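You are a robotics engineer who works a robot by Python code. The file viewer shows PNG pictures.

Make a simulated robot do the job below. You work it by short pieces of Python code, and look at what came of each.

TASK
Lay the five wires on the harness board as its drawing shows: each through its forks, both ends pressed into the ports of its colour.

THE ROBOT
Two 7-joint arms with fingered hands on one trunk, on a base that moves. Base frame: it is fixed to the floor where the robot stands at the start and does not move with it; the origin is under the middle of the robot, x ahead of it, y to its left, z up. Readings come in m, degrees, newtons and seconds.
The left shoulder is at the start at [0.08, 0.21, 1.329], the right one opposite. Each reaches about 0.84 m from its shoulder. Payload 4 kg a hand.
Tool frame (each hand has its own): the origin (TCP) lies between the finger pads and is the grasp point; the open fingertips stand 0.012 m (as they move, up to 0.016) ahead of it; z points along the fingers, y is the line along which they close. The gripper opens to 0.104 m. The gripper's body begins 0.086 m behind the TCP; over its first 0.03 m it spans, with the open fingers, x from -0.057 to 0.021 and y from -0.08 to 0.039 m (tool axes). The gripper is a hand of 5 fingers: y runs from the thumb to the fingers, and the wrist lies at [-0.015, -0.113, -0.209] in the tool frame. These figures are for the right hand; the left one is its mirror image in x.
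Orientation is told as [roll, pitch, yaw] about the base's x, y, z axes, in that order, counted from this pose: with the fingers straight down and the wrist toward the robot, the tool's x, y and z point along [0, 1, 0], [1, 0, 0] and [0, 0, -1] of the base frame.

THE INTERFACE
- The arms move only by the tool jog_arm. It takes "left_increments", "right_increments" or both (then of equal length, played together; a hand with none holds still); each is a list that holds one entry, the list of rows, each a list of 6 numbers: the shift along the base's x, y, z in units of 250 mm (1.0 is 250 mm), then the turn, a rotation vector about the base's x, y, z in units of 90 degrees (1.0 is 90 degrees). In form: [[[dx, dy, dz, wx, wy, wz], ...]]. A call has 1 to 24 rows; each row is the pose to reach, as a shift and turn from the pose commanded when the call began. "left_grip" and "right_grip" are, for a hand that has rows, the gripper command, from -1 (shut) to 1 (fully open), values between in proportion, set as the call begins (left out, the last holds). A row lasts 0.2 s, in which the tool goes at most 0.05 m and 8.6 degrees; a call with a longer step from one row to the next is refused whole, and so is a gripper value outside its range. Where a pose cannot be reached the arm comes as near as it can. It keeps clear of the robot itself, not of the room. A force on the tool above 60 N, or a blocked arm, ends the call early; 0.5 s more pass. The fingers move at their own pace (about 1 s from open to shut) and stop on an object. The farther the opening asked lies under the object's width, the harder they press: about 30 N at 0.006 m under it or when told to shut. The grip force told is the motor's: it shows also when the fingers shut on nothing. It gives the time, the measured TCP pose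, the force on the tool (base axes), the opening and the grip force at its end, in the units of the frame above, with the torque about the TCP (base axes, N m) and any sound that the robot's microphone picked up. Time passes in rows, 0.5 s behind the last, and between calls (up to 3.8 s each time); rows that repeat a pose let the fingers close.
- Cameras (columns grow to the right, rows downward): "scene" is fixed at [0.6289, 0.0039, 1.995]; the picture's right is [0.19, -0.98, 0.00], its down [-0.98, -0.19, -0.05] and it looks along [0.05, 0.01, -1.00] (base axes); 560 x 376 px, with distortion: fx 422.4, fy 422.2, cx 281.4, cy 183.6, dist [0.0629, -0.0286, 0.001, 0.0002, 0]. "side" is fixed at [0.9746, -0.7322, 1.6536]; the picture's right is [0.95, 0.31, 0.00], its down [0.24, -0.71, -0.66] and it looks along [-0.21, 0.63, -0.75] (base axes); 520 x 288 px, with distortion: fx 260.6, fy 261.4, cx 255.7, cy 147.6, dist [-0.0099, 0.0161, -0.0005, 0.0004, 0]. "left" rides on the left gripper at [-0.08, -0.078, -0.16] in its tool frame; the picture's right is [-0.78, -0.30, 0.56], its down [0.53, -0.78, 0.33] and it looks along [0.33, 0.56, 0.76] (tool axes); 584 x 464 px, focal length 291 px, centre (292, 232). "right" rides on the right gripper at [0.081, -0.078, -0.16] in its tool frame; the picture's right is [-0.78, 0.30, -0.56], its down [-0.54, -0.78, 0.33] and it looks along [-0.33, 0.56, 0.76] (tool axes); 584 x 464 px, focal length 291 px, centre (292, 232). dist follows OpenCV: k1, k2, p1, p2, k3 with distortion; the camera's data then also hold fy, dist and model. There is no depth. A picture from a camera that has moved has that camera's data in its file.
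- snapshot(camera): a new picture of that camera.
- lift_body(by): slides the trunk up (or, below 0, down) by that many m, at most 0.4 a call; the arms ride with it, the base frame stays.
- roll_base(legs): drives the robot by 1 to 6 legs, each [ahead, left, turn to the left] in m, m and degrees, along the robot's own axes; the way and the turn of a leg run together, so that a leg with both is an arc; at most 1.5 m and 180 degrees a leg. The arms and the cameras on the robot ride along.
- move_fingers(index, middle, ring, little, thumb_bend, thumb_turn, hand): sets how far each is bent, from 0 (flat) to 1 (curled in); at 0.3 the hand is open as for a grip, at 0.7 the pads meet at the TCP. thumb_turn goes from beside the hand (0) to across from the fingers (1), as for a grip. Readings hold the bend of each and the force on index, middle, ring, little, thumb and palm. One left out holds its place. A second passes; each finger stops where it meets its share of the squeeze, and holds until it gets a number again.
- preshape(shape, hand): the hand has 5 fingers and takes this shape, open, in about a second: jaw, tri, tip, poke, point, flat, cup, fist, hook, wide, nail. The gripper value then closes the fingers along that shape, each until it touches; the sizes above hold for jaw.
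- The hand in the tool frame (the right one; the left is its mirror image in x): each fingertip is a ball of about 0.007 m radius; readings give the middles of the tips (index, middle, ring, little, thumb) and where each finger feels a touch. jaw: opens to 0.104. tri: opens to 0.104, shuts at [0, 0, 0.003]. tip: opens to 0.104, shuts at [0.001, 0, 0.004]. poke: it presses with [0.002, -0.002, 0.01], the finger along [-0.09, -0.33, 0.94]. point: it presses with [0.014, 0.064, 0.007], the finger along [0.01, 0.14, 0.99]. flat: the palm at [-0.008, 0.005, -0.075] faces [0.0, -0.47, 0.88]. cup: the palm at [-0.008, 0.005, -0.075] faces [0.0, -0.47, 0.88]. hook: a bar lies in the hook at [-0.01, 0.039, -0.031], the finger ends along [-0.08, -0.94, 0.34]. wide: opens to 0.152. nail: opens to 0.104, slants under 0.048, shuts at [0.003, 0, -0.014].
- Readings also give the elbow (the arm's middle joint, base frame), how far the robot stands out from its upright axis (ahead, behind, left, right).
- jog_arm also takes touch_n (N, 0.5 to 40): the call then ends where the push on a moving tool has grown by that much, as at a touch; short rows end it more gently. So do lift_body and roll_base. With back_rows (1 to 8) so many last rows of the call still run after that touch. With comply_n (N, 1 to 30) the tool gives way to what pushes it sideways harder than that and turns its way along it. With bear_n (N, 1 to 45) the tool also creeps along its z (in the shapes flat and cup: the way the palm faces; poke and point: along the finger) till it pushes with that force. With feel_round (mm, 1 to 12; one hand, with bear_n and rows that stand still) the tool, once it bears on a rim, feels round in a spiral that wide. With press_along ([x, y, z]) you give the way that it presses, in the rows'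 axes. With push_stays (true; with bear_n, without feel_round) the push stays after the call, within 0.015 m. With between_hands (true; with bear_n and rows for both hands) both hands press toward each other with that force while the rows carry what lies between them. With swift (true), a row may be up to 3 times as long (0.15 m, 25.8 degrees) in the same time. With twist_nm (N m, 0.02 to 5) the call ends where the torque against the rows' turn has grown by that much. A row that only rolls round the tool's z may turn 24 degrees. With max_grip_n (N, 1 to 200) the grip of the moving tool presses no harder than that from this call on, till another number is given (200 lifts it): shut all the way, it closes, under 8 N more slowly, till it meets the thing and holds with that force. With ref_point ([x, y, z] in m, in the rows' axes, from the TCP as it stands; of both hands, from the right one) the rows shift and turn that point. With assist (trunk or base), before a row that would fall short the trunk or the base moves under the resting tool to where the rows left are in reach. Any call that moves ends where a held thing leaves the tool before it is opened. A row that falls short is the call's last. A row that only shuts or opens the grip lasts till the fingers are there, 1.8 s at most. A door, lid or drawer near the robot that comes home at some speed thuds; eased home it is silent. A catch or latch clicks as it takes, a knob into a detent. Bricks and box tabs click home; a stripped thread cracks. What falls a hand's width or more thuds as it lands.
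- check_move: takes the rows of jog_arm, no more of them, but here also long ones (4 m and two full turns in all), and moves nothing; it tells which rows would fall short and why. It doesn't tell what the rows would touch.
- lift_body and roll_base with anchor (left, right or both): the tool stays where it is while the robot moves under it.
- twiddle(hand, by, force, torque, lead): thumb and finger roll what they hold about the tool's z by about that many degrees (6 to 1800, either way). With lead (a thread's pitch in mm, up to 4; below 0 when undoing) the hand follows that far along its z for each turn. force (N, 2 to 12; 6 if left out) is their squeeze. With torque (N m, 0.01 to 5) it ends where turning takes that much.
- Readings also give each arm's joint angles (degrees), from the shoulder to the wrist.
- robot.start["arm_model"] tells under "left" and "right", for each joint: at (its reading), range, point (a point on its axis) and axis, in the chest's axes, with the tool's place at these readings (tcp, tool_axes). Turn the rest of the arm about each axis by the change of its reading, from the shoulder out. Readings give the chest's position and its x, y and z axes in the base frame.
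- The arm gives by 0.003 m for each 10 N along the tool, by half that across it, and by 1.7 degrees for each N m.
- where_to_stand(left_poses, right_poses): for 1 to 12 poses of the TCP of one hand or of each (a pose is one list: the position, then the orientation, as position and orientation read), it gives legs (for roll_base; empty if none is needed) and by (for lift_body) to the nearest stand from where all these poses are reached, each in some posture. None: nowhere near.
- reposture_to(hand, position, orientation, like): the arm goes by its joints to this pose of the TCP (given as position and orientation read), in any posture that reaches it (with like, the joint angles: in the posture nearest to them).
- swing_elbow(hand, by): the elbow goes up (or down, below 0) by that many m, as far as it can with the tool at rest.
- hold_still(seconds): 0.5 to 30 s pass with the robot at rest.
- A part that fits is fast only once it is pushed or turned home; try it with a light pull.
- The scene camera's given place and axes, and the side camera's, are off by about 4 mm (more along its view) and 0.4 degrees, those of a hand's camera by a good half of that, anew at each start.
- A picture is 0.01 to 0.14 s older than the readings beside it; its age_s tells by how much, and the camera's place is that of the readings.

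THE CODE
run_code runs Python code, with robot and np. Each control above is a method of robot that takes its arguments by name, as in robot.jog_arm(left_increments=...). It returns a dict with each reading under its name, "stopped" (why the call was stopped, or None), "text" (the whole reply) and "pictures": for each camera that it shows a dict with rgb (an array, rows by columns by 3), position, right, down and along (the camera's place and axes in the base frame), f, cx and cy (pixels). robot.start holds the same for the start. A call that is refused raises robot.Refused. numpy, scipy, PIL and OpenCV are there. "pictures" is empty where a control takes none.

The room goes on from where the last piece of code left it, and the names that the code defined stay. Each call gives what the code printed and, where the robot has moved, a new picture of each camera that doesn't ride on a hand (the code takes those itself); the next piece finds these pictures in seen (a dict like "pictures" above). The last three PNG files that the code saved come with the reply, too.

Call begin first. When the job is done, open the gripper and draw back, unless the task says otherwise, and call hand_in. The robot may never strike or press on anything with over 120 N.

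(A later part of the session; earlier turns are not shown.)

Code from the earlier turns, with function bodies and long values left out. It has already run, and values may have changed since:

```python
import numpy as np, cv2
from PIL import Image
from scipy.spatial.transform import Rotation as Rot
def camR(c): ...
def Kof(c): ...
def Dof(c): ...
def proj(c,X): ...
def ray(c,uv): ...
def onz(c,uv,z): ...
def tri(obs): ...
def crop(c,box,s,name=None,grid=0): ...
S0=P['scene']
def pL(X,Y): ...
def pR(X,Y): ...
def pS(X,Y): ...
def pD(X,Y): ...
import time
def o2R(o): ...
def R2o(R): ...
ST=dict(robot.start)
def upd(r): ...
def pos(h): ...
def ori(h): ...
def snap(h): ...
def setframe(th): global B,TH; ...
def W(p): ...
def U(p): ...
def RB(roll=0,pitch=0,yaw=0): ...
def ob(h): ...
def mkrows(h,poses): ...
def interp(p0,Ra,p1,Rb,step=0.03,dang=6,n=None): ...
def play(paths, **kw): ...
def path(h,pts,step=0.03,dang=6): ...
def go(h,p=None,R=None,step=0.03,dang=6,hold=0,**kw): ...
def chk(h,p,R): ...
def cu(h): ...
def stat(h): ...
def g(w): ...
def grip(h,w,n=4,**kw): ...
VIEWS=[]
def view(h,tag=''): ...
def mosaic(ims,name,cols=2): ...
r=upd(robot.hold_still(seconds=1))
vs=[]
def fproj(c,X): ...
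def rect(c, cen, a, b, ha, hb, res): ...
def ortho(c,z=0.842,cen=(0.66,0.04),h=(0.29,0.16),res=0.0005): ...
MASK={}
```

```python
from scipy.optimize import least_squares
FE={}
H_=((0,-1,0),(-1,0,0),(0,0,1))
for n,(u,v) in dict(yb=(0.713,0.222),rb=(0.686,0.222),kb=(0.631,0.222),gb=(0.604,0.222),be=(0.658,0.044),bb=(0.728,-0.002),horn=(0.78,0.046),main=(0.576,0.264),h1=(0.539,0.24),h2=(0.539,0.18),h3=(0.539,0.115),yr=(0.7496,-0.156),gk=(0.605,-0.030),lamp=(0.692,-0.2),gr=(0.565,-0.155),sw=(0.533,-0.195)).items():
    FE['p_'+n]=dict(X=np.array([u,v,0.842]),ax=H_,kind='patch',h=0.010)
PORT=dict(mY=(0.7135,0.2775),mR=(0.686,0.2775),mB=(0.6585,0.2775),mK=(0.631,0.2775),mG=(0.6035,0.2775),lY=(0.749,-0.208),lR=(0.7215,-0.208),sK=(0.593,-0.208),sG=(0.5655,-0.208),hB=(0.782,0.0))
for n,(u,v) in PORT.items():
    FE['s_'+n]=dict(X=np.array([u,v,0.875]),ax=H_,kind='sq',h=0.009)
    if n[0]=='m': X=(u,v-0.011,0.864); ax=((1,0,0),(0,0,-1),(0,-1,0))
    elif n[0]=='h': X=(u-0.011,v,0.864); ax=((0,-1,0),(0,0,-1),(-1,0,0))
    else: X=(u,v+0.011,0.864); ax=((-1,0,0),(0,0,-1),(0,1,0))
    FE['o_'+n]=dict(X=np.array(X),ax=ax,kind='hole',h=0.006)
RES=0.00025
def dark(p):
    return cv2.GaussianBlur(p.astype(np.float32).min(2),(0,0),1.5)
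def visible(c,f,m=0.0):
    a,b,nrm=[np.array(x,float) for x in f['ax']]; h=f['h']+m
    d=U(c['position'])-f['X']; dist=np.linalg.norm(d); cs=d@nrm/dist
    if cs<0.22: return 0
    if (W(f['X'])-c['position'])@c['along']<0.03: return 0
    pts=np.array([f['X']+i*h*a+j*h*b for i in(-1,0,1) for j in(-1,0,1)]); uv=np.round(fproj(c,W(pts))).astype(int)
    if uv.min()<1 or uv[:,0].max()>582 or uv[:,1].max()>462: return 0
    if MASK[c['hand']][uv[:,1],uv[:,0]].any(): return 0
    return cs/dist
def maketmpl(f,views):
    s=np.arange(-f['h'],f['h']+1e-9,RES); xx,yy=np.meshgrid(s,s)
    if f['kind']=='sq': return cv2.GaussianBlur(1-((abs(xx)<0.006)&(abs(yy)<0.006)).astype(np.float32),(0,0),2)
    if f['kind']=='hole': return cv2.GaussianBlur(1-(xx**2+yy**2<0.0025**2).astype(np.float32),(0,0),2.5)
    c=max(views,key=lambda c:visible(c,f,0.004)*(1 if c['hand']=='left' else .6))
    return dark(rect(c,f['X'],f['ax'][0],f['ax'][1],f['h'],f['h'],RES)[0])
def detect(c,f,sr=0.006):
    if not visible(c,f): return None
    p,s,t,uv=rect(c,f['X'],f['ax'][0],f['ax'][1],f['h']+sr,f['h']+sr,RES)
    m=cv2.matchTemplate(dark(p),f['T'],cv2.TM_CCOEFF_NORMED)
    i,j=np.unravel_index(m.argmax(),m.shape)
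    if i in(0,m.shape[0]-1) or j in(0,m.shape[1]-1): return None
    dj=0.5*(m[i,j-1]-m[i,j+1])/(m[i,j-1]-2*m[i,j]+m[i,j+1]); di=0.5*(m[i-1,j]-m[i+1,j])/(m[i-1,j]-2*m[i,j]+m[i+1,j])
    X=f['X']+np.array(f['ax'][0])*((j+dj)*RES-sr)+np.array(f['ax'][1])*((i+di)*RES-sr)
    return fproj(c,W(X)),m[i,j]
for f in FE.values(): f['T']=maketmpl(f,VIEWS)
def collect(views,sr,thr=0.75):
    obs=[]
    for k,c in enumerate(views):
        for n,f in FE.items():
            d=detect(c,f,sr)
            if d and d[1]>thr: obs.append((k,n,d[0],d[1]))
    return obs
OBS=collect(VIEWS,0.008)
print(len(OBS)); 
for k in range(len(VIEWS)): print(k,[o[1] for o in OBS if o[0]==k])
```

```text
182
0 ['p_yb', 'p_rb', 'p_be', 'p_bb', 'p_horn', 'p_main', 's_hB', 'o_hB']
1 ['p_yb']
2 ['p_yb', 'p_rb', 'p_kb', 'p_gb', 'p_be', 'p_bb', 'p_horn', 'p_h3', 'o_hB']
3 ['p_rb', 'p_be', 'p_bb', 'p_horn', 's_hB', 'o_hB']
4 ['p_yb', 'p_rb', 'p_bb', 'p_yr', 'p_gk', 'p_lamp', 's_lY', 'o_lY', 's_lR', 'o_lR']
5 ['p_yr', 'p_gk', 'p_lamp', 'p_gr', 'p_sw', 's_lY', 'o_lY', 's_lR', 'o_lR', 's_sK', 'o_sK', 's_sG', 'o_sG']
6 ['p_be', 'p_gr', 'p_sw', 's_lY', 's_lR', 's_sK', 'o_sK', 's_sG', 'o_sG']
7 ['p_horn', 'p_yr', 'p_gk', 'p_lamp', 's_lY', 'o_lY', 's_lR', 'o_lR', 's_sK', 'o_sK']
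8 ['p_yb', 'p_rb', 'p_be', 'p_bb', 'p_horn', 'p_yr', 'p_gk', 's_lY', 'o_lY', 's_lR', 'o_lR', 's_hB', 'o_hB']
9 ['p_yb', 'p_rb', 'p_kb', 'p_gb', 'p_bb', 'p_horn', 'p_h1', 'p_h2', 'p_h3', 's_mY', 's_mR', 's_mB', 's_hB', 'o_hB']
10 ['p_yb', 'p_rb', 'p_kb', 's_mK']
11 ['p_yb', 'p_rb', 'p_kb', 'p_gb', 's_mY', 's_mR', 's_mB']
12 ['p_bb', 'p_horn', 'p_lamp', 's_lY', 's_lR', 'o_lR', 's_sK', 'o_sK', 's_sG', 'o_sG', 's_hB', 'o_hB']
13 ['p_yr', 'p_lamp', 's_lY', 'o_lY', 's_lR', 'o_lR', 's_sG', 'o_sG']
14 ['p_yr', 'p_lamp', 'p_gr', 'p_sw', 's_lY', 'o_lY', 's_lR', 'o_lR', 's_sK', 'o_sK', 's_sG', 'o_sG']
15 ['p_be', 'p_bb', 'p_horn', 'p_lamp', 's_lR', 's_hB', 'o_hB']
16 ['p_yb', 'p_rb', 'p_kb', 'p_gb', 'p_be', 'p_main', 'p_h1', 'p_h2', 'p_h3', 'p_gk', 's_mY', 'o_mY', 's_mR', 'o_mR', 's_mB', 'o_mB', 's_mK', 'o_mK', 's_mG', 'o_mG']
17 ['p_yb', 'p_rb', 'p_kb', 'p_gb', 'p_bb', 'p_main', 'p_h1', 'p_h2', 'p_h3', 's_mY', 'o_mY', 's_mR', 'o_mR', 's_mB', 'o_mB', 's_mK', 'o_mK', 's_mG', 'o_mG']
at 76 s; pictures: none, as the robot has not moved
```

```python
def adj(c,m,d=np.zeros(6)):
    # m: mount error in camera axes (3 shift,3 rot); d: per-view error (base shift, base rot about camera)
    R=camR(c); c2=dict(c)
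    Rn=Rot.from_rotvec(m[3:]).as_matrix().T@R@Rot.from_rotvec(d[3:]).as_matrix().T
    c2['position']=c['position']+R.T@m[:3]+d[:3]; c2['right'],c2['down'],c2['along']=Rn
    return c2
def pj(Rn,p,f,X):
    Y=(X-p)@Rn.T; return f*Y[:,:2]/Y[:,2:]+[292,232]
def BA(views,obs,sp=0.0008,sa=0.002):
    names=sorted({o[1] for o in obs}); idx={n:i for i,n in enumerate(names)}
    X0=np.array([FE[n]['X'] for n in names]); nv=len(views)
    per=[([idx[o[1]] for o in obs if o[0]==k],np.array([o[2] for o in obs if o[0]==k]).reshape(-1,2)) for k in range(nv)]
    Rs=[camR(c) for c in views]
    isp=np.array([n[0]=='p' for n in names]); iss=np.array([n[0]=='s' for n in names]); iso=np.array([n[0]=='o' for n in names])
    def unpack(x): return {'left':x[:6],'right':x[6:12]},x[12:12+6*nv].reshape(nv,6),X0+x[12+6*nv:-2].reshape(-1,3),x[-2:]
    def res(x,full=False):
        M,D,X,pp=unpack(x); Xw=W(X); out=[]
        for k,c in enumerate(views):
            m=M[c['hand']]; d=D[k]
            Rn=Rot.from_rotvec(m[3:]).as_matrix().T@Rs[k]@Rot.from_rotvec(d[3:]).as_matrix().T
            p=c['position']+Rs[k].T@m[:3]+d[:3]
            out.append((pj(Rn,p,c['f'],Xw[per[k][0]])+pp-per[k][1]).ravel()/0.3)
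        if full: return out
        out+=[x[0:3]/0.002,x[3:6]/0.004,x[6:9]/0.002,x[9:12]/0.004,(D[:,:3]/sp).ravel(),(D[:,3:]/sa).ravel(),(X-X0).ravel()/0.02,pp/0.5]
        for s in(isp,iss,iso): out.append((X[s,2]-X[s,2].mean())/0.0001)
        return np.concatenate(out)
    x=least_squares(res,np.zeros(12+6*nv+3*len(names)+2),loss='soft_l1',f_scale=2,x_scale=0.001).x
    M,D,X,pp=unpack(x); rr=res(x,True)
    print('rms px',[round(float(np.sqrt(np.mean(r**2))*0.3),2) for r in rr],'pp',pp)
    return M,D,dict(zip(names,X)),pp
t0=time.time()
M,D,XX,pp=BA(VIEWS,OBS)
print(time.time()-t0,M); print(np.c_[D[:,:3]*1000,np.degrees(D[:,3:])])
for n,x in XX.items(): print(n,x)
```

```text
rms px [0.04, 0.02, 0.14, 0.03, 0.07, 0.04, 0.08, 0.07, 0.05, 0.05, 0.11, 0.06, 0.1, 0.06, 0.08, 0.06, 0.08, 0.08] pp [-0.316  -0.3351]
5.194934129714966 {'left': array([-0.0021, -0.0007, -0.0009, -0.0014, -0.0028,  0.0057]), 'right': array([-0.0009, -0.0001,  0.0066,  0.0012,  0.0023,  0.0014])}
[[-0.5467 -0.136  -0.3327 -0.0072  0.0567  0.0007]
 [-0.1189  0.1084  0.0616  0.0129  0.0109  0.0056]
 [ 0.2385  0.0932  1.3162  0.0092 -0.0305 -0.0036]
 [ 0.338   0.1958  0.0715  0.0162 -0.0294  0.0103]
 [-0.1216  1.2681  0.4395  0.0087 -0.0291  0.0475]
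 [ 0.2397 -0.135  -0.0673 -0.0142 -0.0142  0.0037]
 [-0.8323  0.0423 -0.0225  0.0277  0.0399 -0.0361]
 [-0.0785 -0.2805  0.6384  0.0007 -0.0139 -0.0365]
 [ 0.4095 -0.2032 -0.1584  0.1107  0.0043 -0.0528]
 [ 0.2579 -0.0235 -0.2745 -0.0156 -0.0209  0.0646]
 [-0.809  -0.3132 -0.1057 -0.0355  0.0758 -0.0051]
 [ 0.5662  0.4344 -0.5706  0.017  -0.0654 -0.0503]
 [ 0.5543  0.2144 -0.4151 -0.0107 -0.025   0.0046]
 [ 0.5791 -0.085   0.1547 -0.0211 -0.0437  0.0562]
 [-0.0034 -0.6011  0.2243 -0.0741 -0.0005 -0.0333]
 [-0.6107 -0.0186 -0.3569 -0.0001  0.0687 -0.0199]
 [-0.1224  0.3044  0.0954  0.0511 -0.0058  0.0131]
 [-0.197  -0.7077 -0.0926 -0.0273  0.0457 -0.0027]]
o_hB [ 0.7763 -0.0017  0.8574]
o_lR [ 0.7247 -0.2007  0.8574]
o_lY [ 0.7526 -0.2006  0.8574]
o_mB [0.6612 0.267  0.8574]
o_mG [0.6055 0.2671 0.8574]
o_mK [0.6333 0.267  0.8574]
o_mR [0.6892 0.2669 0.8574]
o_mY [0.717  0.267  0.8574]
o_sG [ 0.5693 -0.2007  0.8574]
o_sK [ 0.5971 -0.2006  0.8574]
p_bb [0.7298 0.     0.8375]
p_be [0.659  0.048  0.8374]
p_gb [0.6055 0.2263 0.8374]
p_gk [ 0.6065 -0.0285  0.8375]
p_gr [ 0.5668 -0.1556  0.8375]
p_h1 [0.5393 0.2448 0.8375]
p_h2 [0.5392 0.1834 0.8375]
p_h3 [0.5391 0.1172 0.8374]
p_horn [0.783  0.0491 0.8375]
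p_kb [0.6277 0.2266 0.8375]
p_lamp [ 0.695  -0.2028  0.8375]
p_main [0.5785 0.2654 0.8375]
p_rb [0.6842 0.2264 0.8374]
p_sw [ 0.5354 -0.1963  0.8375]
p_yb [0.7119 0.2262 0.8374]
p_yr [ 0.7543 -0.1581  0.8375]
s_hB [ 0.7866 -0.0019  0.8694]
s_lR [ 0.7246 -0.2112  0.8694]
s_lY [ 0.7525 -0.2111  0.8694]
s_mB [0.6612 0.2773 0.8694]
s_mG [0.6054 0.2773 0.8694]
s_mK [0.6333 0.2773 0.8694]
s_mR [0.6891 0.2773 0.8694]
s_mY [0.717  0.2773 0.8694]
s_sG [ 0.5691 -0.2112  0.8694]
s_sK [ 0.597  -0.2112  0.8694]
at 76 s; pictures: none, as the robot has not moved
```

```python
for n,x in XX.items(): FE[n]['X']=x
for k,c in enumerate(VIEWS):
    c2=adj(c,M[c['hand']],D[k]); c2['cx']=292+pp[0]; c2['cy']=232+pp[1]; c['cal']=c2
CV=[c['cal'] for c in VIEWS]
for f in FE.values(): f['T']=maketmpl(f,CV)
OBS=collect(CV,0.003,0.7); print(len(OBS))
M,D,XX,pp=BA(VIEWS,OBS,sp=0.0006,sa=0.001); print(M)
for n,x in XX.items(): FE[n]['X']=x
for k,c in enumerate(VIEWS):
    c2=adj(c,M[c['hand']],D[k]); c2['cx']=292+pp[0]; c2['cy']=232+pp[1]; c['cal']=c2
CV=[c['cal'] for c in VIEWS]
for f in FE.values(): f['T']=maketmpl(f,CV)
for n in XX:
    if n[0]=='o': print(n,XX[n])
def bright(a,gam=0.7): return (255*(a/255.)**gam*1.1).clip(0,255).astype(np.uint8)
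def top(c,cen,hv,hu,res=0.0002): return bright(rect(c,cen,(0,-1,0),(-1,0,0),hv,hu,res)[0])
mosaic([top(CV[10],(0.89,0.08,0.832),0.04,0.025,0.0001),top(CV[1],(0.89,0.08,0.832),0.04,0.025,0.0001),top(CV[13],(0.92,-0.085,0.832),0.04,0.025,0.0001),top(CV[3],(0.92,-0.085,0.832),0.04,0.025,0.0001),top(CV[11],(0.815,0.285,0.832),0.04,0.025,0.0001),top(CV[7],(0.815,-0.24,0.832),0.04,0.025,0.0001)],'a.png',2)
def side(c,cen,hu,hz,res=0.0002): return bright(rect(c,cen,(1,0,0),(0,0,-1),hu,hz,res)[0])
mosaic([side(CV[i],cen,0.04,0.04) for i,cen in [(16,(0.66,0.14,0.865)),(17,(0.66,0.14,0.865)),(17,(0.66,0.065,0.865)),(2,(0.66,0.065,0.865)),(2,(0.66,0.14,0.865)),(14,(0.6,-0.055,0.865)),(14,(0.71,-0.055,0.865)),(8,(0.71,-0.055,0.865))]],'b.png',4)
```

```text
212
rms px [0.04, 0.03, 0.07, 0.04, 0.06, 0.05, 0.05, 0.07, 0.06, 0.1, 0.04, 0.05, 0.1, 0.05, 0.04, 0.04, 0.06, 0.04] pp [-0.3216 -0.331 ]
{'left': array([-0.0016, -0.0004, -0.0004, -0.0013, -0.0032,  0.0057]), 'right': array([-0.0014,  0.0002,  0.0071,  0.0013,  0.0027,  0.0013])}
o_hB [ 0.7762 -0.0017  0.8566]
o_lR [ 0.7247 -0.2008  0.8566]
o_lY [ 0.7526 -0.2007  0.8566]
o_mB [0.6613 0.2672 0.8566]
o_mG [0.6054 0.2673 0.8566]
o_mK [0.6334 0.2672 0.8566]
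o_mR [0.6892 0.2672 0.8566]
o_mY [0.7172 0.2672 0.8566]
o_sG [ 0.5693 -0.2007  0.8566]
o_sK [ 0.5971 -0.2006  0.8566]
at 76 s; pictures: a.png, b.png
```

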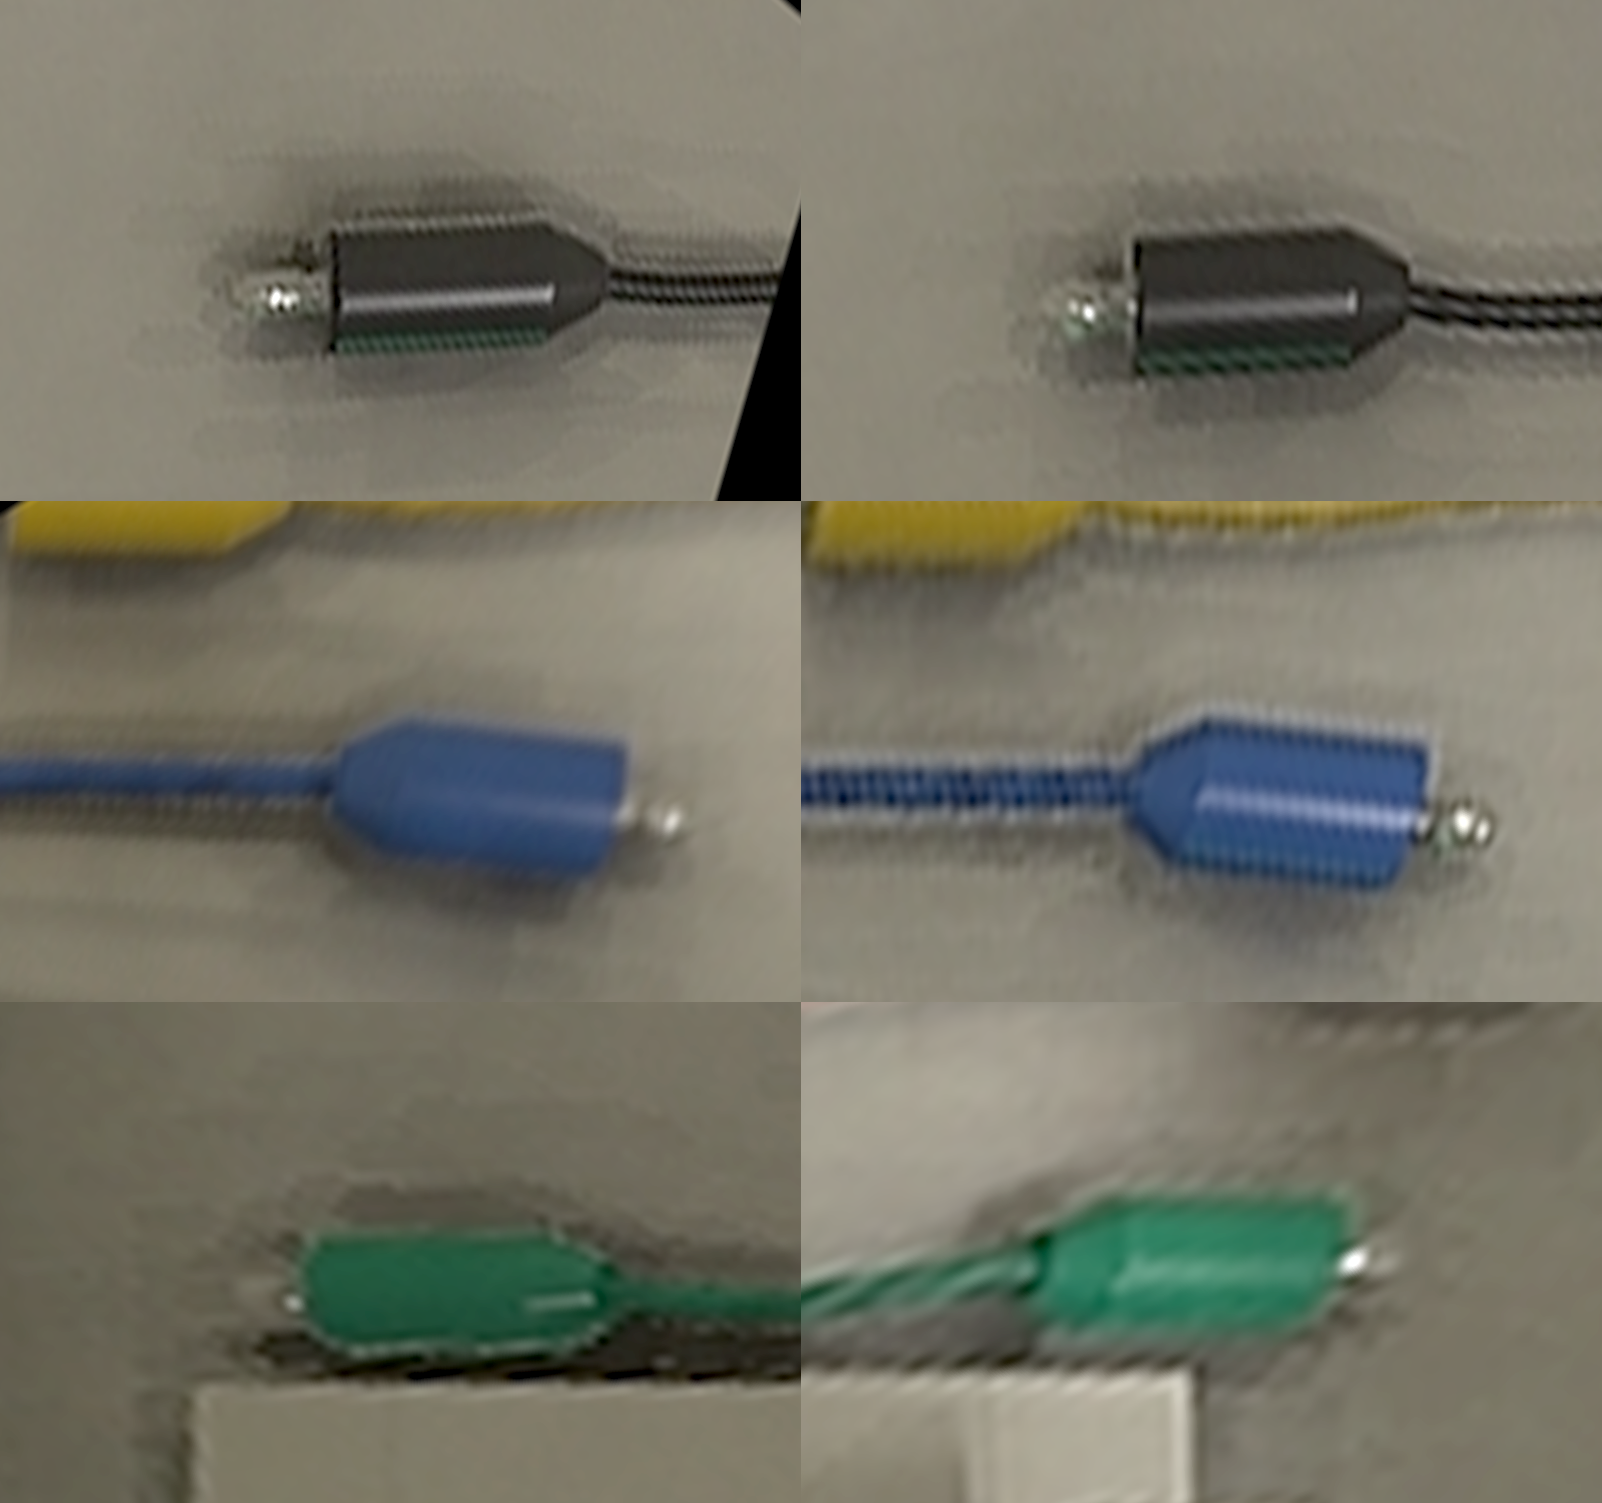

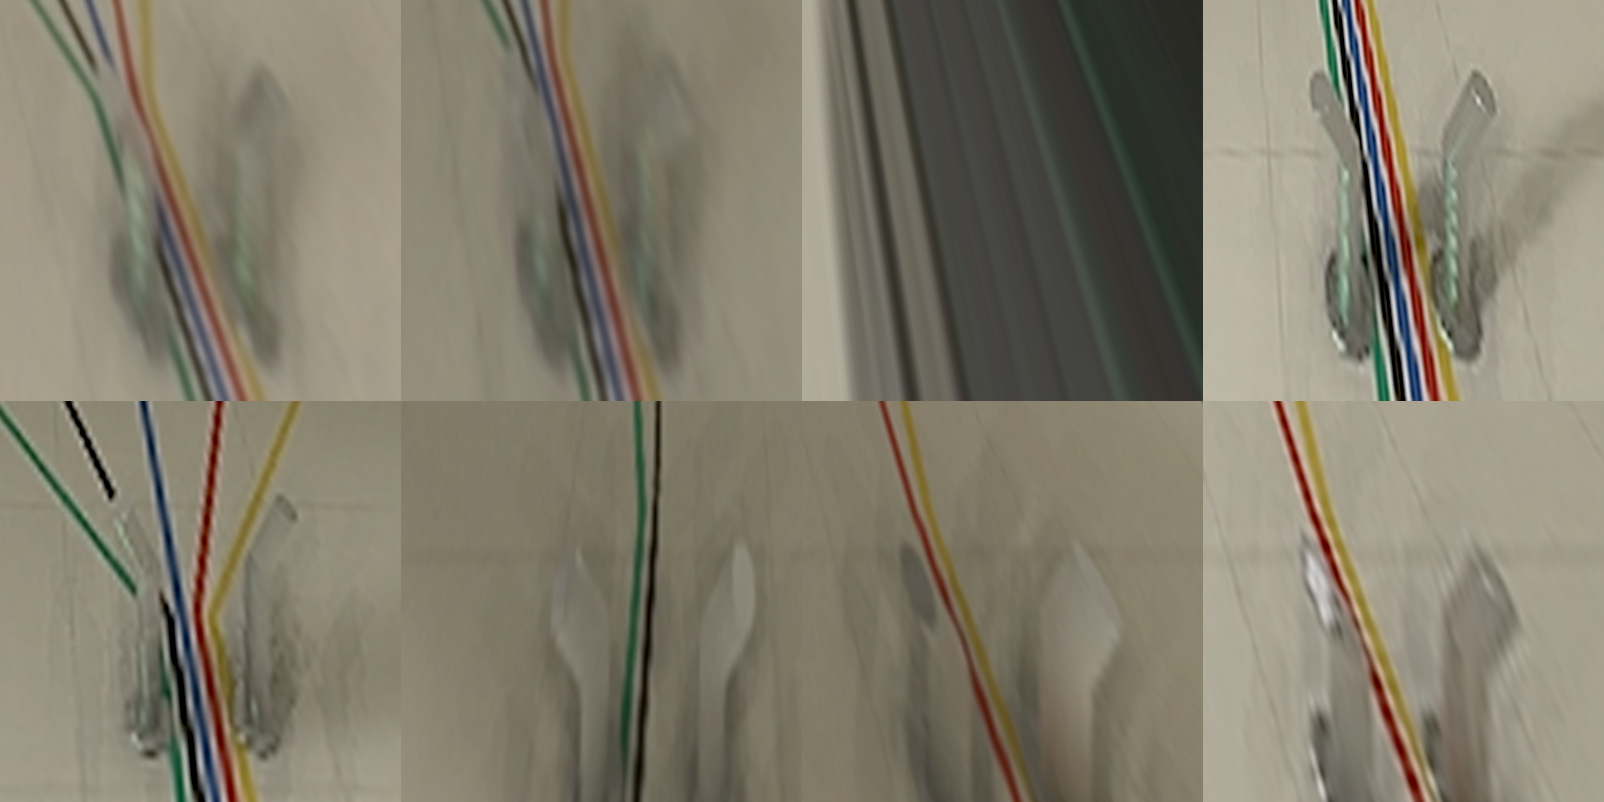

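```python
from scipy.spatial import ConvexHull
from scipy.ndimage import map_coordinates
PL=dict(r=0.005,L=0.022,C=0.006,rc=0.0022,pin=0.008)
def pdir(yaw,pit): # yaw from +v about z (deg), pit up (deg), board axes
    y,p=np.radians([yaw,pit]); return np.array([-np.sin(y)*np.cos(p),np.cos(y)*np.cos(p),np.sin(p)])
def plugpts(x,PL=PL,n=24):
    f=np.array(x[:3]); d=pdir(x[3],x[4]); a=np.cross(d,[0,0,1.]); a/=np.linalg.norm(a); b=np.cross(a,d)
    t=np.linspace(0,2*np.pi,n,endpoint=False); ring=np.cos(t)[:,None]*a+np.sin(t)[:,None]*b
    return np.vstack([f+PL['r']*ring,f-PL['L']*d+PL['r']*ring,f-(PL['L']+PL['C'])*d+PL['rc']*ring])
def sdf(c,x,px,PL=PL):
    uv=fproj(c,W(plugpts(x,PL))); eq=ConvexHull(uv).equations
    return (px@eq[:,:2].T+eq[:,2]).max(1)
def cscore(im,col):
    im=im.astype(float); R,G,Bc=im[...,0],im[...,1],im[...,2]; S=R+G+Bc+20
    if col=='R': return np.clip(((R-G)/S-0.04)/0.36,0,1)
    if col=='Y': return np.clip((((R+G)/2-Bc)/S-0.10)/0.25,0,1)
    if col=='B': return np.clip(((Bc-R)/S+0.05)/0.33,0,1)
    if col=='G': return np.clip(((G-R)/S-0.01)/0.30,0,1)
    if col=='K':
        L=im.mean(2); bg=cv2.GaussianBlur(cv2.dilate(cv2.GaussianBlur(L,(0,0),1),np.ones((15,15))),(0,0),3)
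        return np.clip((0.75-L/bg)/0.35,0,1)
def fitplug(cs,col,x0,fix=None,masks=None,PLx=PL,shape=False,it=3,prior=None):
    x=np.array(x0,float); Sc=[cscore(c['rgb'],col) for c in cs]; PLx=dict(PLx)
    for k in range(it):
        data=[]
        for i,(c,S) in enumerate(zip(cs,Sc)):
            uv=fproj(c,W(plugpts(x,PLx))); m=12 if k==0 else 5
            lo=np.maximum(uv.min(0)-m,0).astype(int); hi=np.minimum(uv.max(0)+m,[S.shape[1]-1,S.shape[0]-1]).astype(int)
            xx,yy=np.meshgrid(np.arange(lo[0],hi[0]+1),np.arange(lo[1],hi[1]+1)); px=np.c_[xx.ravel(),yy.ravel()]
            d=sdf(c,x,px,PLx); ok=abs(d)<(m if k==0 else 3.5)
            if masks is not None and masks[i] is not None: ok&=masks[i][px[:,1],px[:,0]]==0
            px=px[ok]; data.append((px,S[px[:,1],px[:,0]]))
        wd=[2.0,0.7,0.5,0.5][k]
        def res(y):
            P2=dict(PLx,r=y[5],L=y[6],C=y[7]) if shape else PLx
            o=[1/(1+np.exp(np.clip(sdf(c,y,px,P2)/wd,-30,30)))-s for c,(px,s) in zip(cs,data) if len(px)]
            if fix: o.append(np.array([(y[j]-v)/s for j,(v,s) in fix.items()]))
            if prior: o.append(prior(y))
            return np.concatenate(o)
        y0=np.r_[x,PLx['r'],PLx['L'],PLx['C']] if shape else x
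        sc=np.array([.001,.001,.001,3,3,.001,.001,.001])[:len(y0)]
        s=least_squares(lambda z:res(y0+z*sc),np.zeros(len(y0)),loss='soft_l1',f_scale=0.3,diff_step=None); y=y0+s.x*sc
        x=y[:5]
        if shape: PLx.update(r=y[5],L=y[6],C=y[7])
    return (x,PLx) if shape else x
def overlay(c,x=None,cen=None,half=45,s=6,pts=(),gam=0.7):
    cen=fproj(c,W(np.array(x[:3])-0.01*pdir(x[3],x[4]) if cen is None else np.array(cen)))
    x0,y0=int(cen[0]-half),int(cen[1]-half); a=bright(crop(c,(x0,y0,x0+2*half,y0+2*half),s),gam).copy()
    T=lambda uv:((uv-[x0,y0]+.5)*s-.5)
    if x is not None:
        uv=fproj(c,W(plugpts(x))); hl=uv[ConvexHull(uv).vertices]
        cv2.polylines(a,[np.round(T(hl)*16).astype(np.int32)],True,(0,255,255),1,cv2.LINE_AA,4)
        tp=T(fproj(c,W(np.array(x[:3])+PL['pin']*pdir(x[3],x[4])))); cv2.circle(a,tuple(np.round(tp).astype(int)),3,(255,0,255),1)
    for p in pts: cv2.drawMarker(a,tuple(np.round(T(fproj(c,W(np.array(p))))).astype(int)),(255,255,0),cv2.MARKER_CROSS,10,1)
    cv2.putText(a,'%d,%d'%(x0,y0),(2,12),0,.4,(255,255,0),1)
    return a
def sees(c,p,m=15):
    if (W(p)-c['position'])@c['along']<0.05: return False
    uv=fproj(c,W(np.array(p))).astype(int)
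    return m<uv[0]<584-m and m<uv[1]<464-m and not MASK[c['hand']][uv[1]-m:uv[1]+m,uv[0]-m:uv[0]+m].any()
INIT=dict(RL=(0.847,0.241,0),BL=(0.962,0.275,-5),KL=(0.886,0.087,3),YL=(0.952,-0.046,0),GL=(0.812,0.295,0),RR=(0.857,-0.282,180),BR=(0.914,-0.106,175),GR=(0.819,-0.255,180))
PLUG={}; ims=[]
for n,(u,v,y) in INIT.items():
    cs=[c for c in CV if sees(c,(u,v,0.83))]; cs=sorted(cs,key=lambda c:np.linalg.norm(U(c['position'])-[u,v,0.83]))[:6]
    x,P2=fitplug(cs,n[0],[u,v,0.83,y,0],shape=True); PLUG[n]=x; print(n,len(cs),x,[round(P2[k],4) for k in('r','L','C')])
    ims.append(overlay(cs[0],x,half=32))
mosaic(ims,'a.png',4)
```

```text
RL 5 [ 0.8466  0.234   0.8264  0.4815 -0.5992] [np.float64(0.0057), np.float64(0.0204), np.float64(0.0117)]
BL 6 [ 0.964   0.2681  0.8268 -8.9276 -1.2041] [np.float64(0.0056), np.float64(0.021), np.float64(0.0113)]
KL 6 [0.8876 0.0907 0.8272 5.9458 7.9847] [np.float64(0.0063), np.float64(0.0231), np.float64(0.0183)]
YL 6 [ 0.9518 -0.0479  0.8273 -3.5406 -2.3644] [np.float64(0.0055), np.float64(0.0199), np.float64(0.0077)]
GL 5 [ 0.8121  0.2932  0.829  -0.7147  0.6971] [np.float64(0.0048), np.float64(0.021), np.float64(0.0082)]
RR 6 [  0.8554  -0.2819   0.8268 181.863   -1.0192] [np.float64(0.0056), np.float64(0.0206), np.float64(0.0097)]
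BR 5 [  0.9172  -0.1067   0.8272 176.0034  -3.6117] [np.float64(0.0057), np.float64(0.0208), np.float64(0.0081)]
GR 6 [  0.817   -0.2535   0.8274 182.2148  -2.0453] [np.float64(0.0052), np.float64(0.0221), np.float64(0.0068)]
at 76 s; pictures: a.png
```

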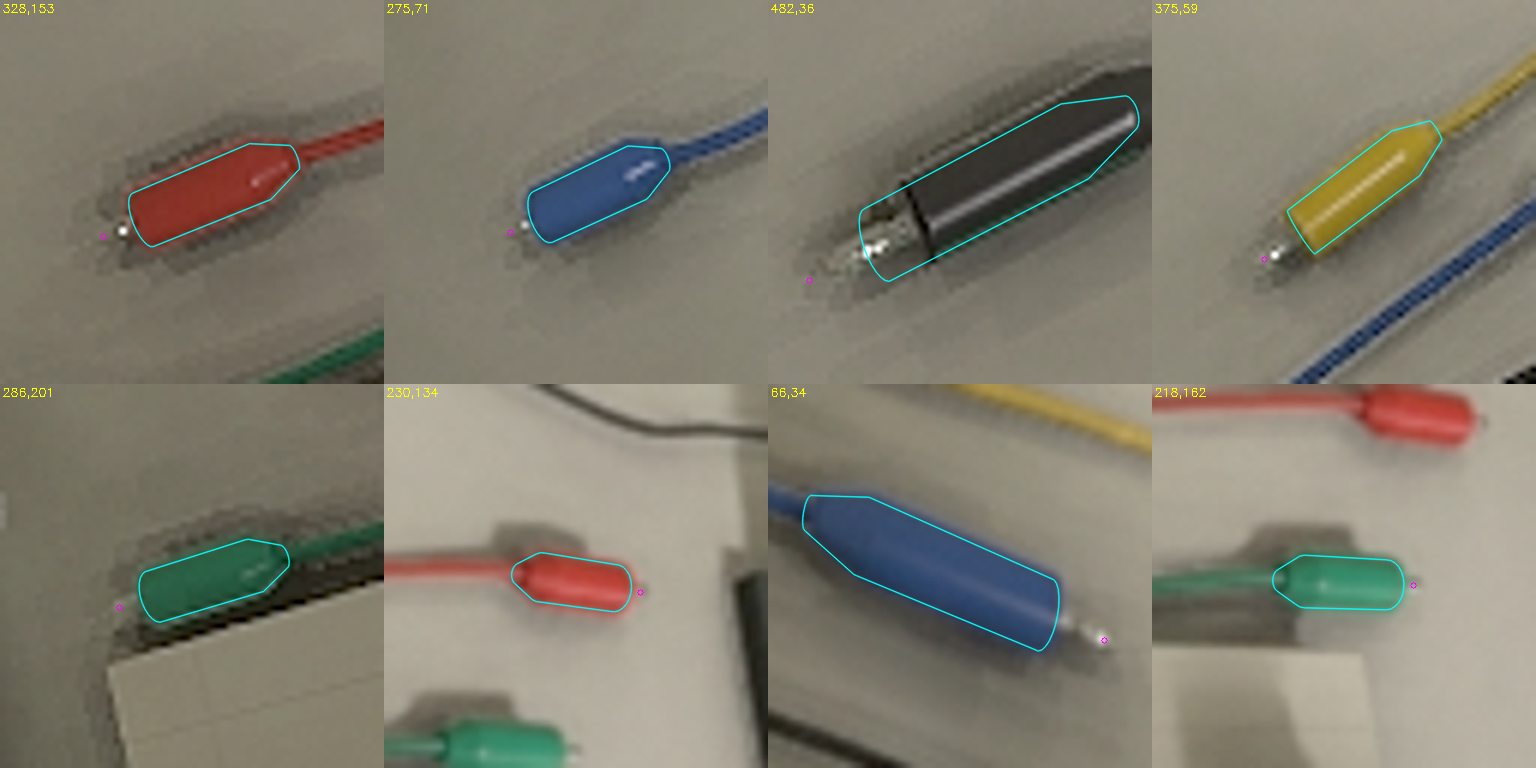

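```python
PL.update(r=0.0055,L=0.0212,C=0.007)
MASK['none']=np.zeros((464,584),np.uint8)
def refine_cam(c,names=None,sr=0.006,thr=0.75,sp=0.0006,sa=0.001,verbose=True):
    obs=[]
    for n,f in FE.items():
        if names and n not in names: continue
        d=detect(c,f,sr)
        if d and d[1]>thr: obs.append((n,d[0]))
    if not obs: 
        if verbose: print('no features')
        return c
    X=W(np.array([FE[n]['X'] for n,_ in obs])); uv=np.array([o[1] for o in obs])
    def res(d): return np.r_[((fproj(adj(c,np.zeros(6),d*0.001),X)-uv)/0.12).ravel(),d[:3]*0.001/sp,d[3:]*0.001/sa]
    s=least_squares(res,np.zeros(6),loss='cauchy',f_scale=2.5); r=s.fun[:-6].reshape(-1,2)*0.12
    if verbose: print('refine',c.get('hand'),len(obs),'med px %.2f'%np.median(np.linalg.norm(r,axis=1)),'shift mm',np.round(U(s.x[:3]),1),'deg',np.round(np.degrees(s.x[3:]*0.001),2))
    return adj(c,np.zeros(6),s.x*0.001)
SC=dict(S0,hand='none')
for sr in(0.008,0.004): SC=refine_cam(SC,sr=sr,thr=0.6,sp=0.005,sa=0.007)
def scene(): return dict(SC,rgb=snap('scene')['rgb'])
def tabview(c,z=0.826,name='a.png',res=0.0006,cen=(0.78,-0.13),h=(0.5,0.29)):
    a=bright(rect(c,(cen[0],cen[1],z),(0,-1,0),(-1,0,0),h[0],h[1],res)[0]).copy()
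    for v in np.arange(np.ceil((cen[1]-h[0])*20)/20,cen[1]+h[0],0.05):
        X=int((cen[1]+h[0]-v)/res); cv2.line(a,(X,0),(X,10),(255,255,0),1); cv2.putText(a,'%.2f'%v,(X-15,22),0,.4,(255,255,0),1)
    for u in np.arange(np.ceil((cen[0]-h[1])*20)/20,cen[0]+h[1],0.05):
        Y=int((cen[0]+h[1]-u)/res); cv2.line(a,(0,Y),(10,Y),(255,255,0),1); cv2.putText(a,'%.2f'%u,(12,Y+4),0,.4,(255,255,0),1)
    if name: Image.fromarray(a).save(name)
    return a
tabview(SC)
# trace wires
p,s,t,_=rect(SC,(0.89,-0.15,0.8235),(0,-1,0),(-1,0,0),0.47,0.1,0.001)
dk=cv2.GaussianBlur(p.astype(np.float32).min(2),(0,0),1.2); dk=cv2.medianBlur(p.min(2),21)-dk
from scipy.signal import savgol_filter
def trace(u,v0,v1):
    us=[];vs=np.arange(v0,v1,-0.002)
    for v in vs:
        j=int(round((-0.15+0.47-v)/0.001)); i=int(round((0.99-u)/0.001)); w=np.maximum(dk[i-4:i+5,j],0)**2+1e-6
        u=0.99-(np.arange(i-4,i+5)@w/w.sum())*0.001; us.append(u)
    us=savgol_filter(us,11,2); return np.hypot(np.diff(us),np.diff(vs)).sum()+vs[-1]-v1
print('R',trace(0.847,0.206,-0.254)+0.056,'B',trace(0.96,0.24,-0.079)+0.056,'K',trace(0.888,0.058,-0.40)+0.056,'Y',trace(0.951,-0.076,-0.565)+0.056)
ims=[]
FK=dict(f1=(0.6613,0.14),f2=(0.6613,0.065),f3=(0.711,-0.052),f4=(0.606,-0.052))
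for n,(u,v) in FK.items():
    cs=sorted([c for c in CV if sees(c,(u,v,0.85),25) and c['hand']=='left'],key=lambda c:np.linalg.norm(U(c['position'])-[u,v,0.85]))[:2]
    for c in cs: ims.append(overlay(c,cen=(u,v,0.86),half=40,s=5,pts=[(u+s*a,v,z) for s in(-1,1) for a,z in((0.011,0.8367),(0.011,0.872),(0.017,0.885))]))
mosaic(ims,'b.png',4)
```

```text
refine none 25 med px 0.09 shift mm [ 0.2 -0.6 -6. ] deg [-0.13 -0.14 -0.2 ]
refine none 27 med px 0.09 shift mm [-0.  -0.5 -0.1] deg [0.03 0.01 0.01]
R 0.5247545551364332 B 0.3900005510425071 K 0.5242228282014427 Y 0.5552135831463473
at 76 s; pictures: a.png, b.png
```

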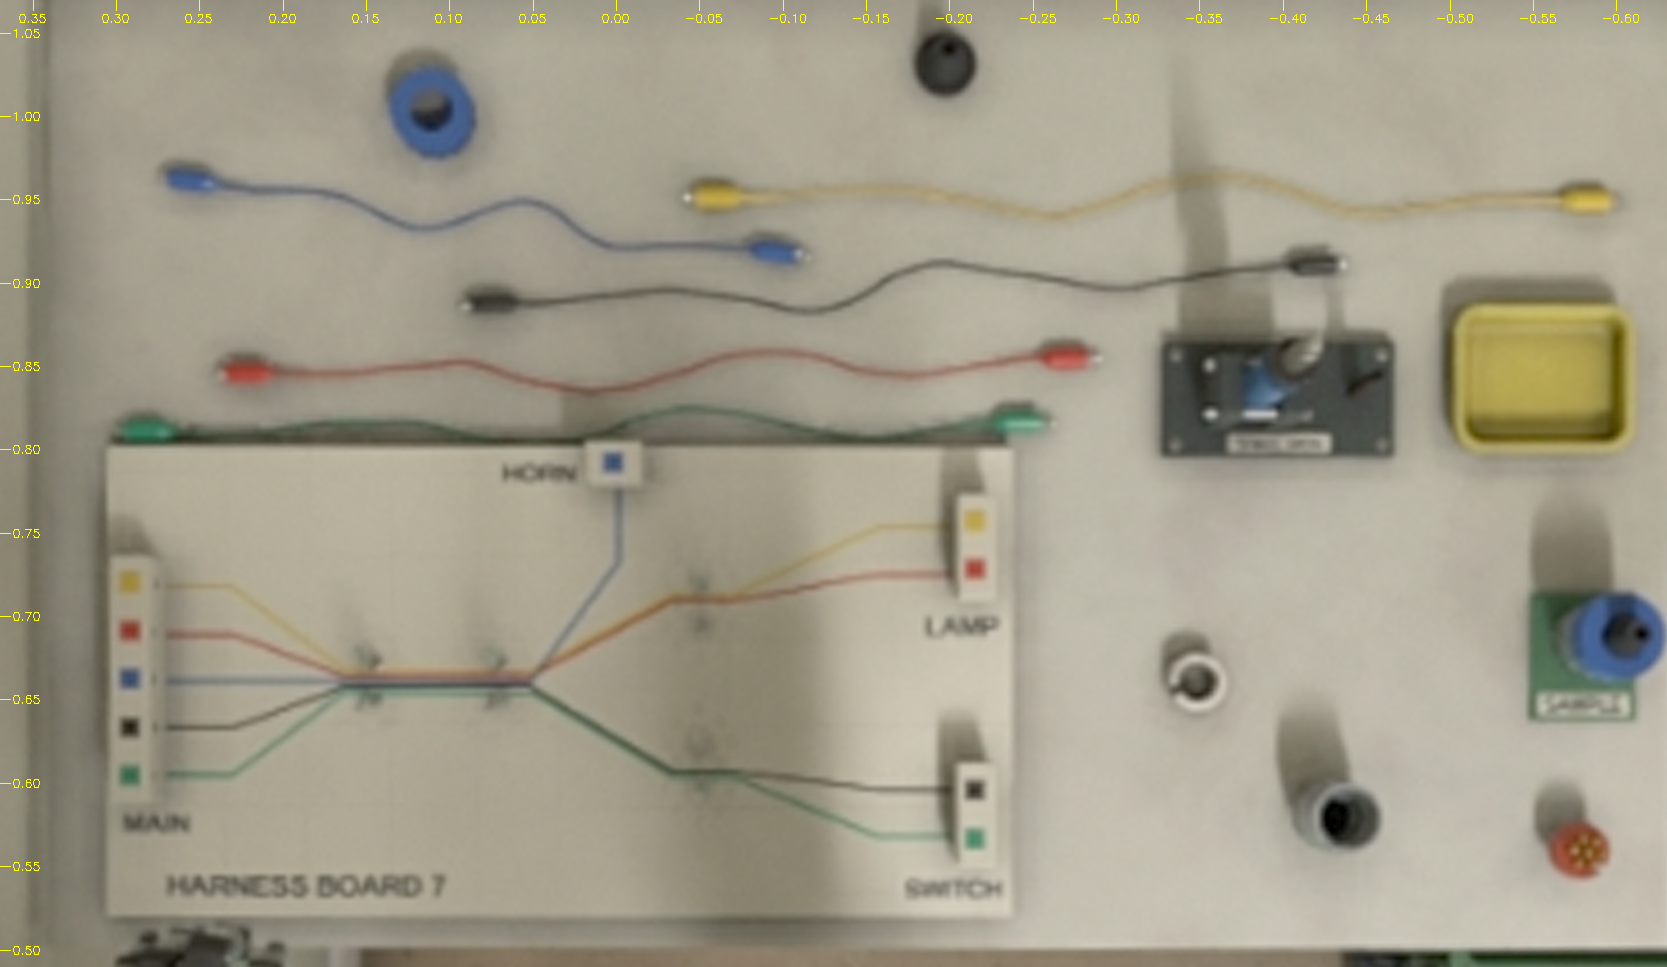

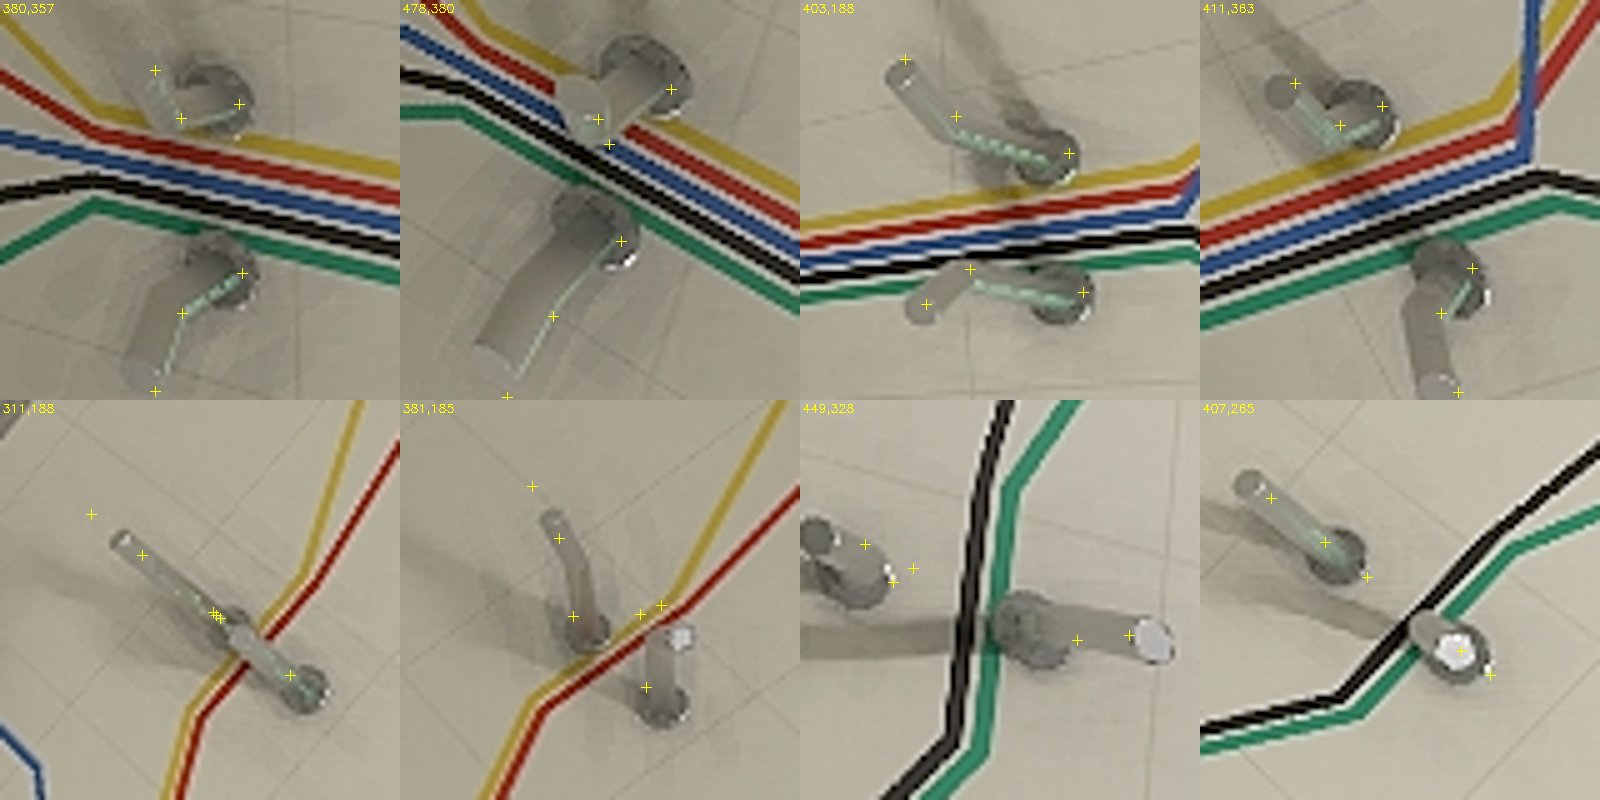

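```python
FK=dict(f1=(0.6613,0.1435),f2=(0.6613,0.0685),f3=(0.706,-0.052),f4=(0.612,-0.052))
ZT=0.8215; ZB=0.8367; ZH=0.8566
def cv(h,ref=True,**kw):
    c=view(h); c2=adj(c,M[h]); c2['cx']=292+pp[0]; c2['cy']=232+pp[1]
    if ref: c2=refine_cam(c2,sr=0.003,**kw)
    return c2
def gp(x,back=0.013): return np.array(x[:3])-back*pdir(x[3],0)
go('right',(0.70,-0.1,1.0),RB(),right_grip=g(0.024))
pr=gp(PLUG['RR']); pl=gp(PLUG['RL'])
go('right',(pr[0],pr[1],0.93),RB(0,0,PLUG['RR'][3]-180)); stat('right')
go('left',(pl[0],pl[1],0.93),RB(0,0,PLUG['RL'][3]),left_grip=g(0.024)); 
go('left',(pl[0],pl[1],0.86),hold=2); stat('left'); print(ST['left_fingertips'])
go('right',(pr[0],pr[1],0.88),hold=2); stat('right'); print(ST['right_fingertips'])
a=cv('left');b=cv('right')
mosaic([bright(a['rgb']),bright(b['rgb']),overlay(a,PLUG['RL'],half=58,s=4,pts=[cu('left')]),overlay(b,PLUG['RR'],half=58,s=4,pts=[cu('right')])],'a.png')
```

```text
right uvz [ 0.8517 -0.2672  0.9298] cmd [ 0.855  -0.2689  0.93  ] rpy [0.  0.  1.7] F [0.3 0.4 0.1] open 0.0229 gf 0.0 elbow [ 0.47  -0.169  1.068] J [-21.9, 33.0, 44.4, 75.9, -7.5, -66.0, -25.5]
left uvz [0.8475 0.2208 0.8586] cmd [0.8467 0.2211 0.86  ] rpy [0.  0.1 0.4] F [0.1 0.1 0.1] open 0.0243 gf 0.1 elbow [0.435 0.196 1.046] J [8.9, 23.4, -1.6, 67.2, 5.8, -54.0, -8.7]
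[[0.0, 0.0188, 0.0047], [0.0087, -0.0032, -0.0471], [0.0255, -0.0071, -0.0557], [0.0361, -0.0079, -0.0617], [0.0001, -0.0202, 0.0033]]
right uvz [ 0.8521 -0.2673  0.8785] cmd [ 0.855  -0.2689  0.88  ] rpy [-0.1  0.   1.8] F [ 0.1 -1.4 -1.2] open 0.0229 gf 0.1 elbow [ 0.456 -0.178  1.064] J [-21.0, 30.1, 44.5, 69.0, -5.3, -57.2, -26.1]
[[-0.0002, 0.0191, 0.0039], [-0.0086, -0.0036, -0.0473], [-0.025, -0.0075, -0.0552], [-0.0363, -0.0082, -0.0619], [-0.0007, -0.0194, 0.004]]
no features
no features
at 88 s; pictures: scene, side, a.png
```

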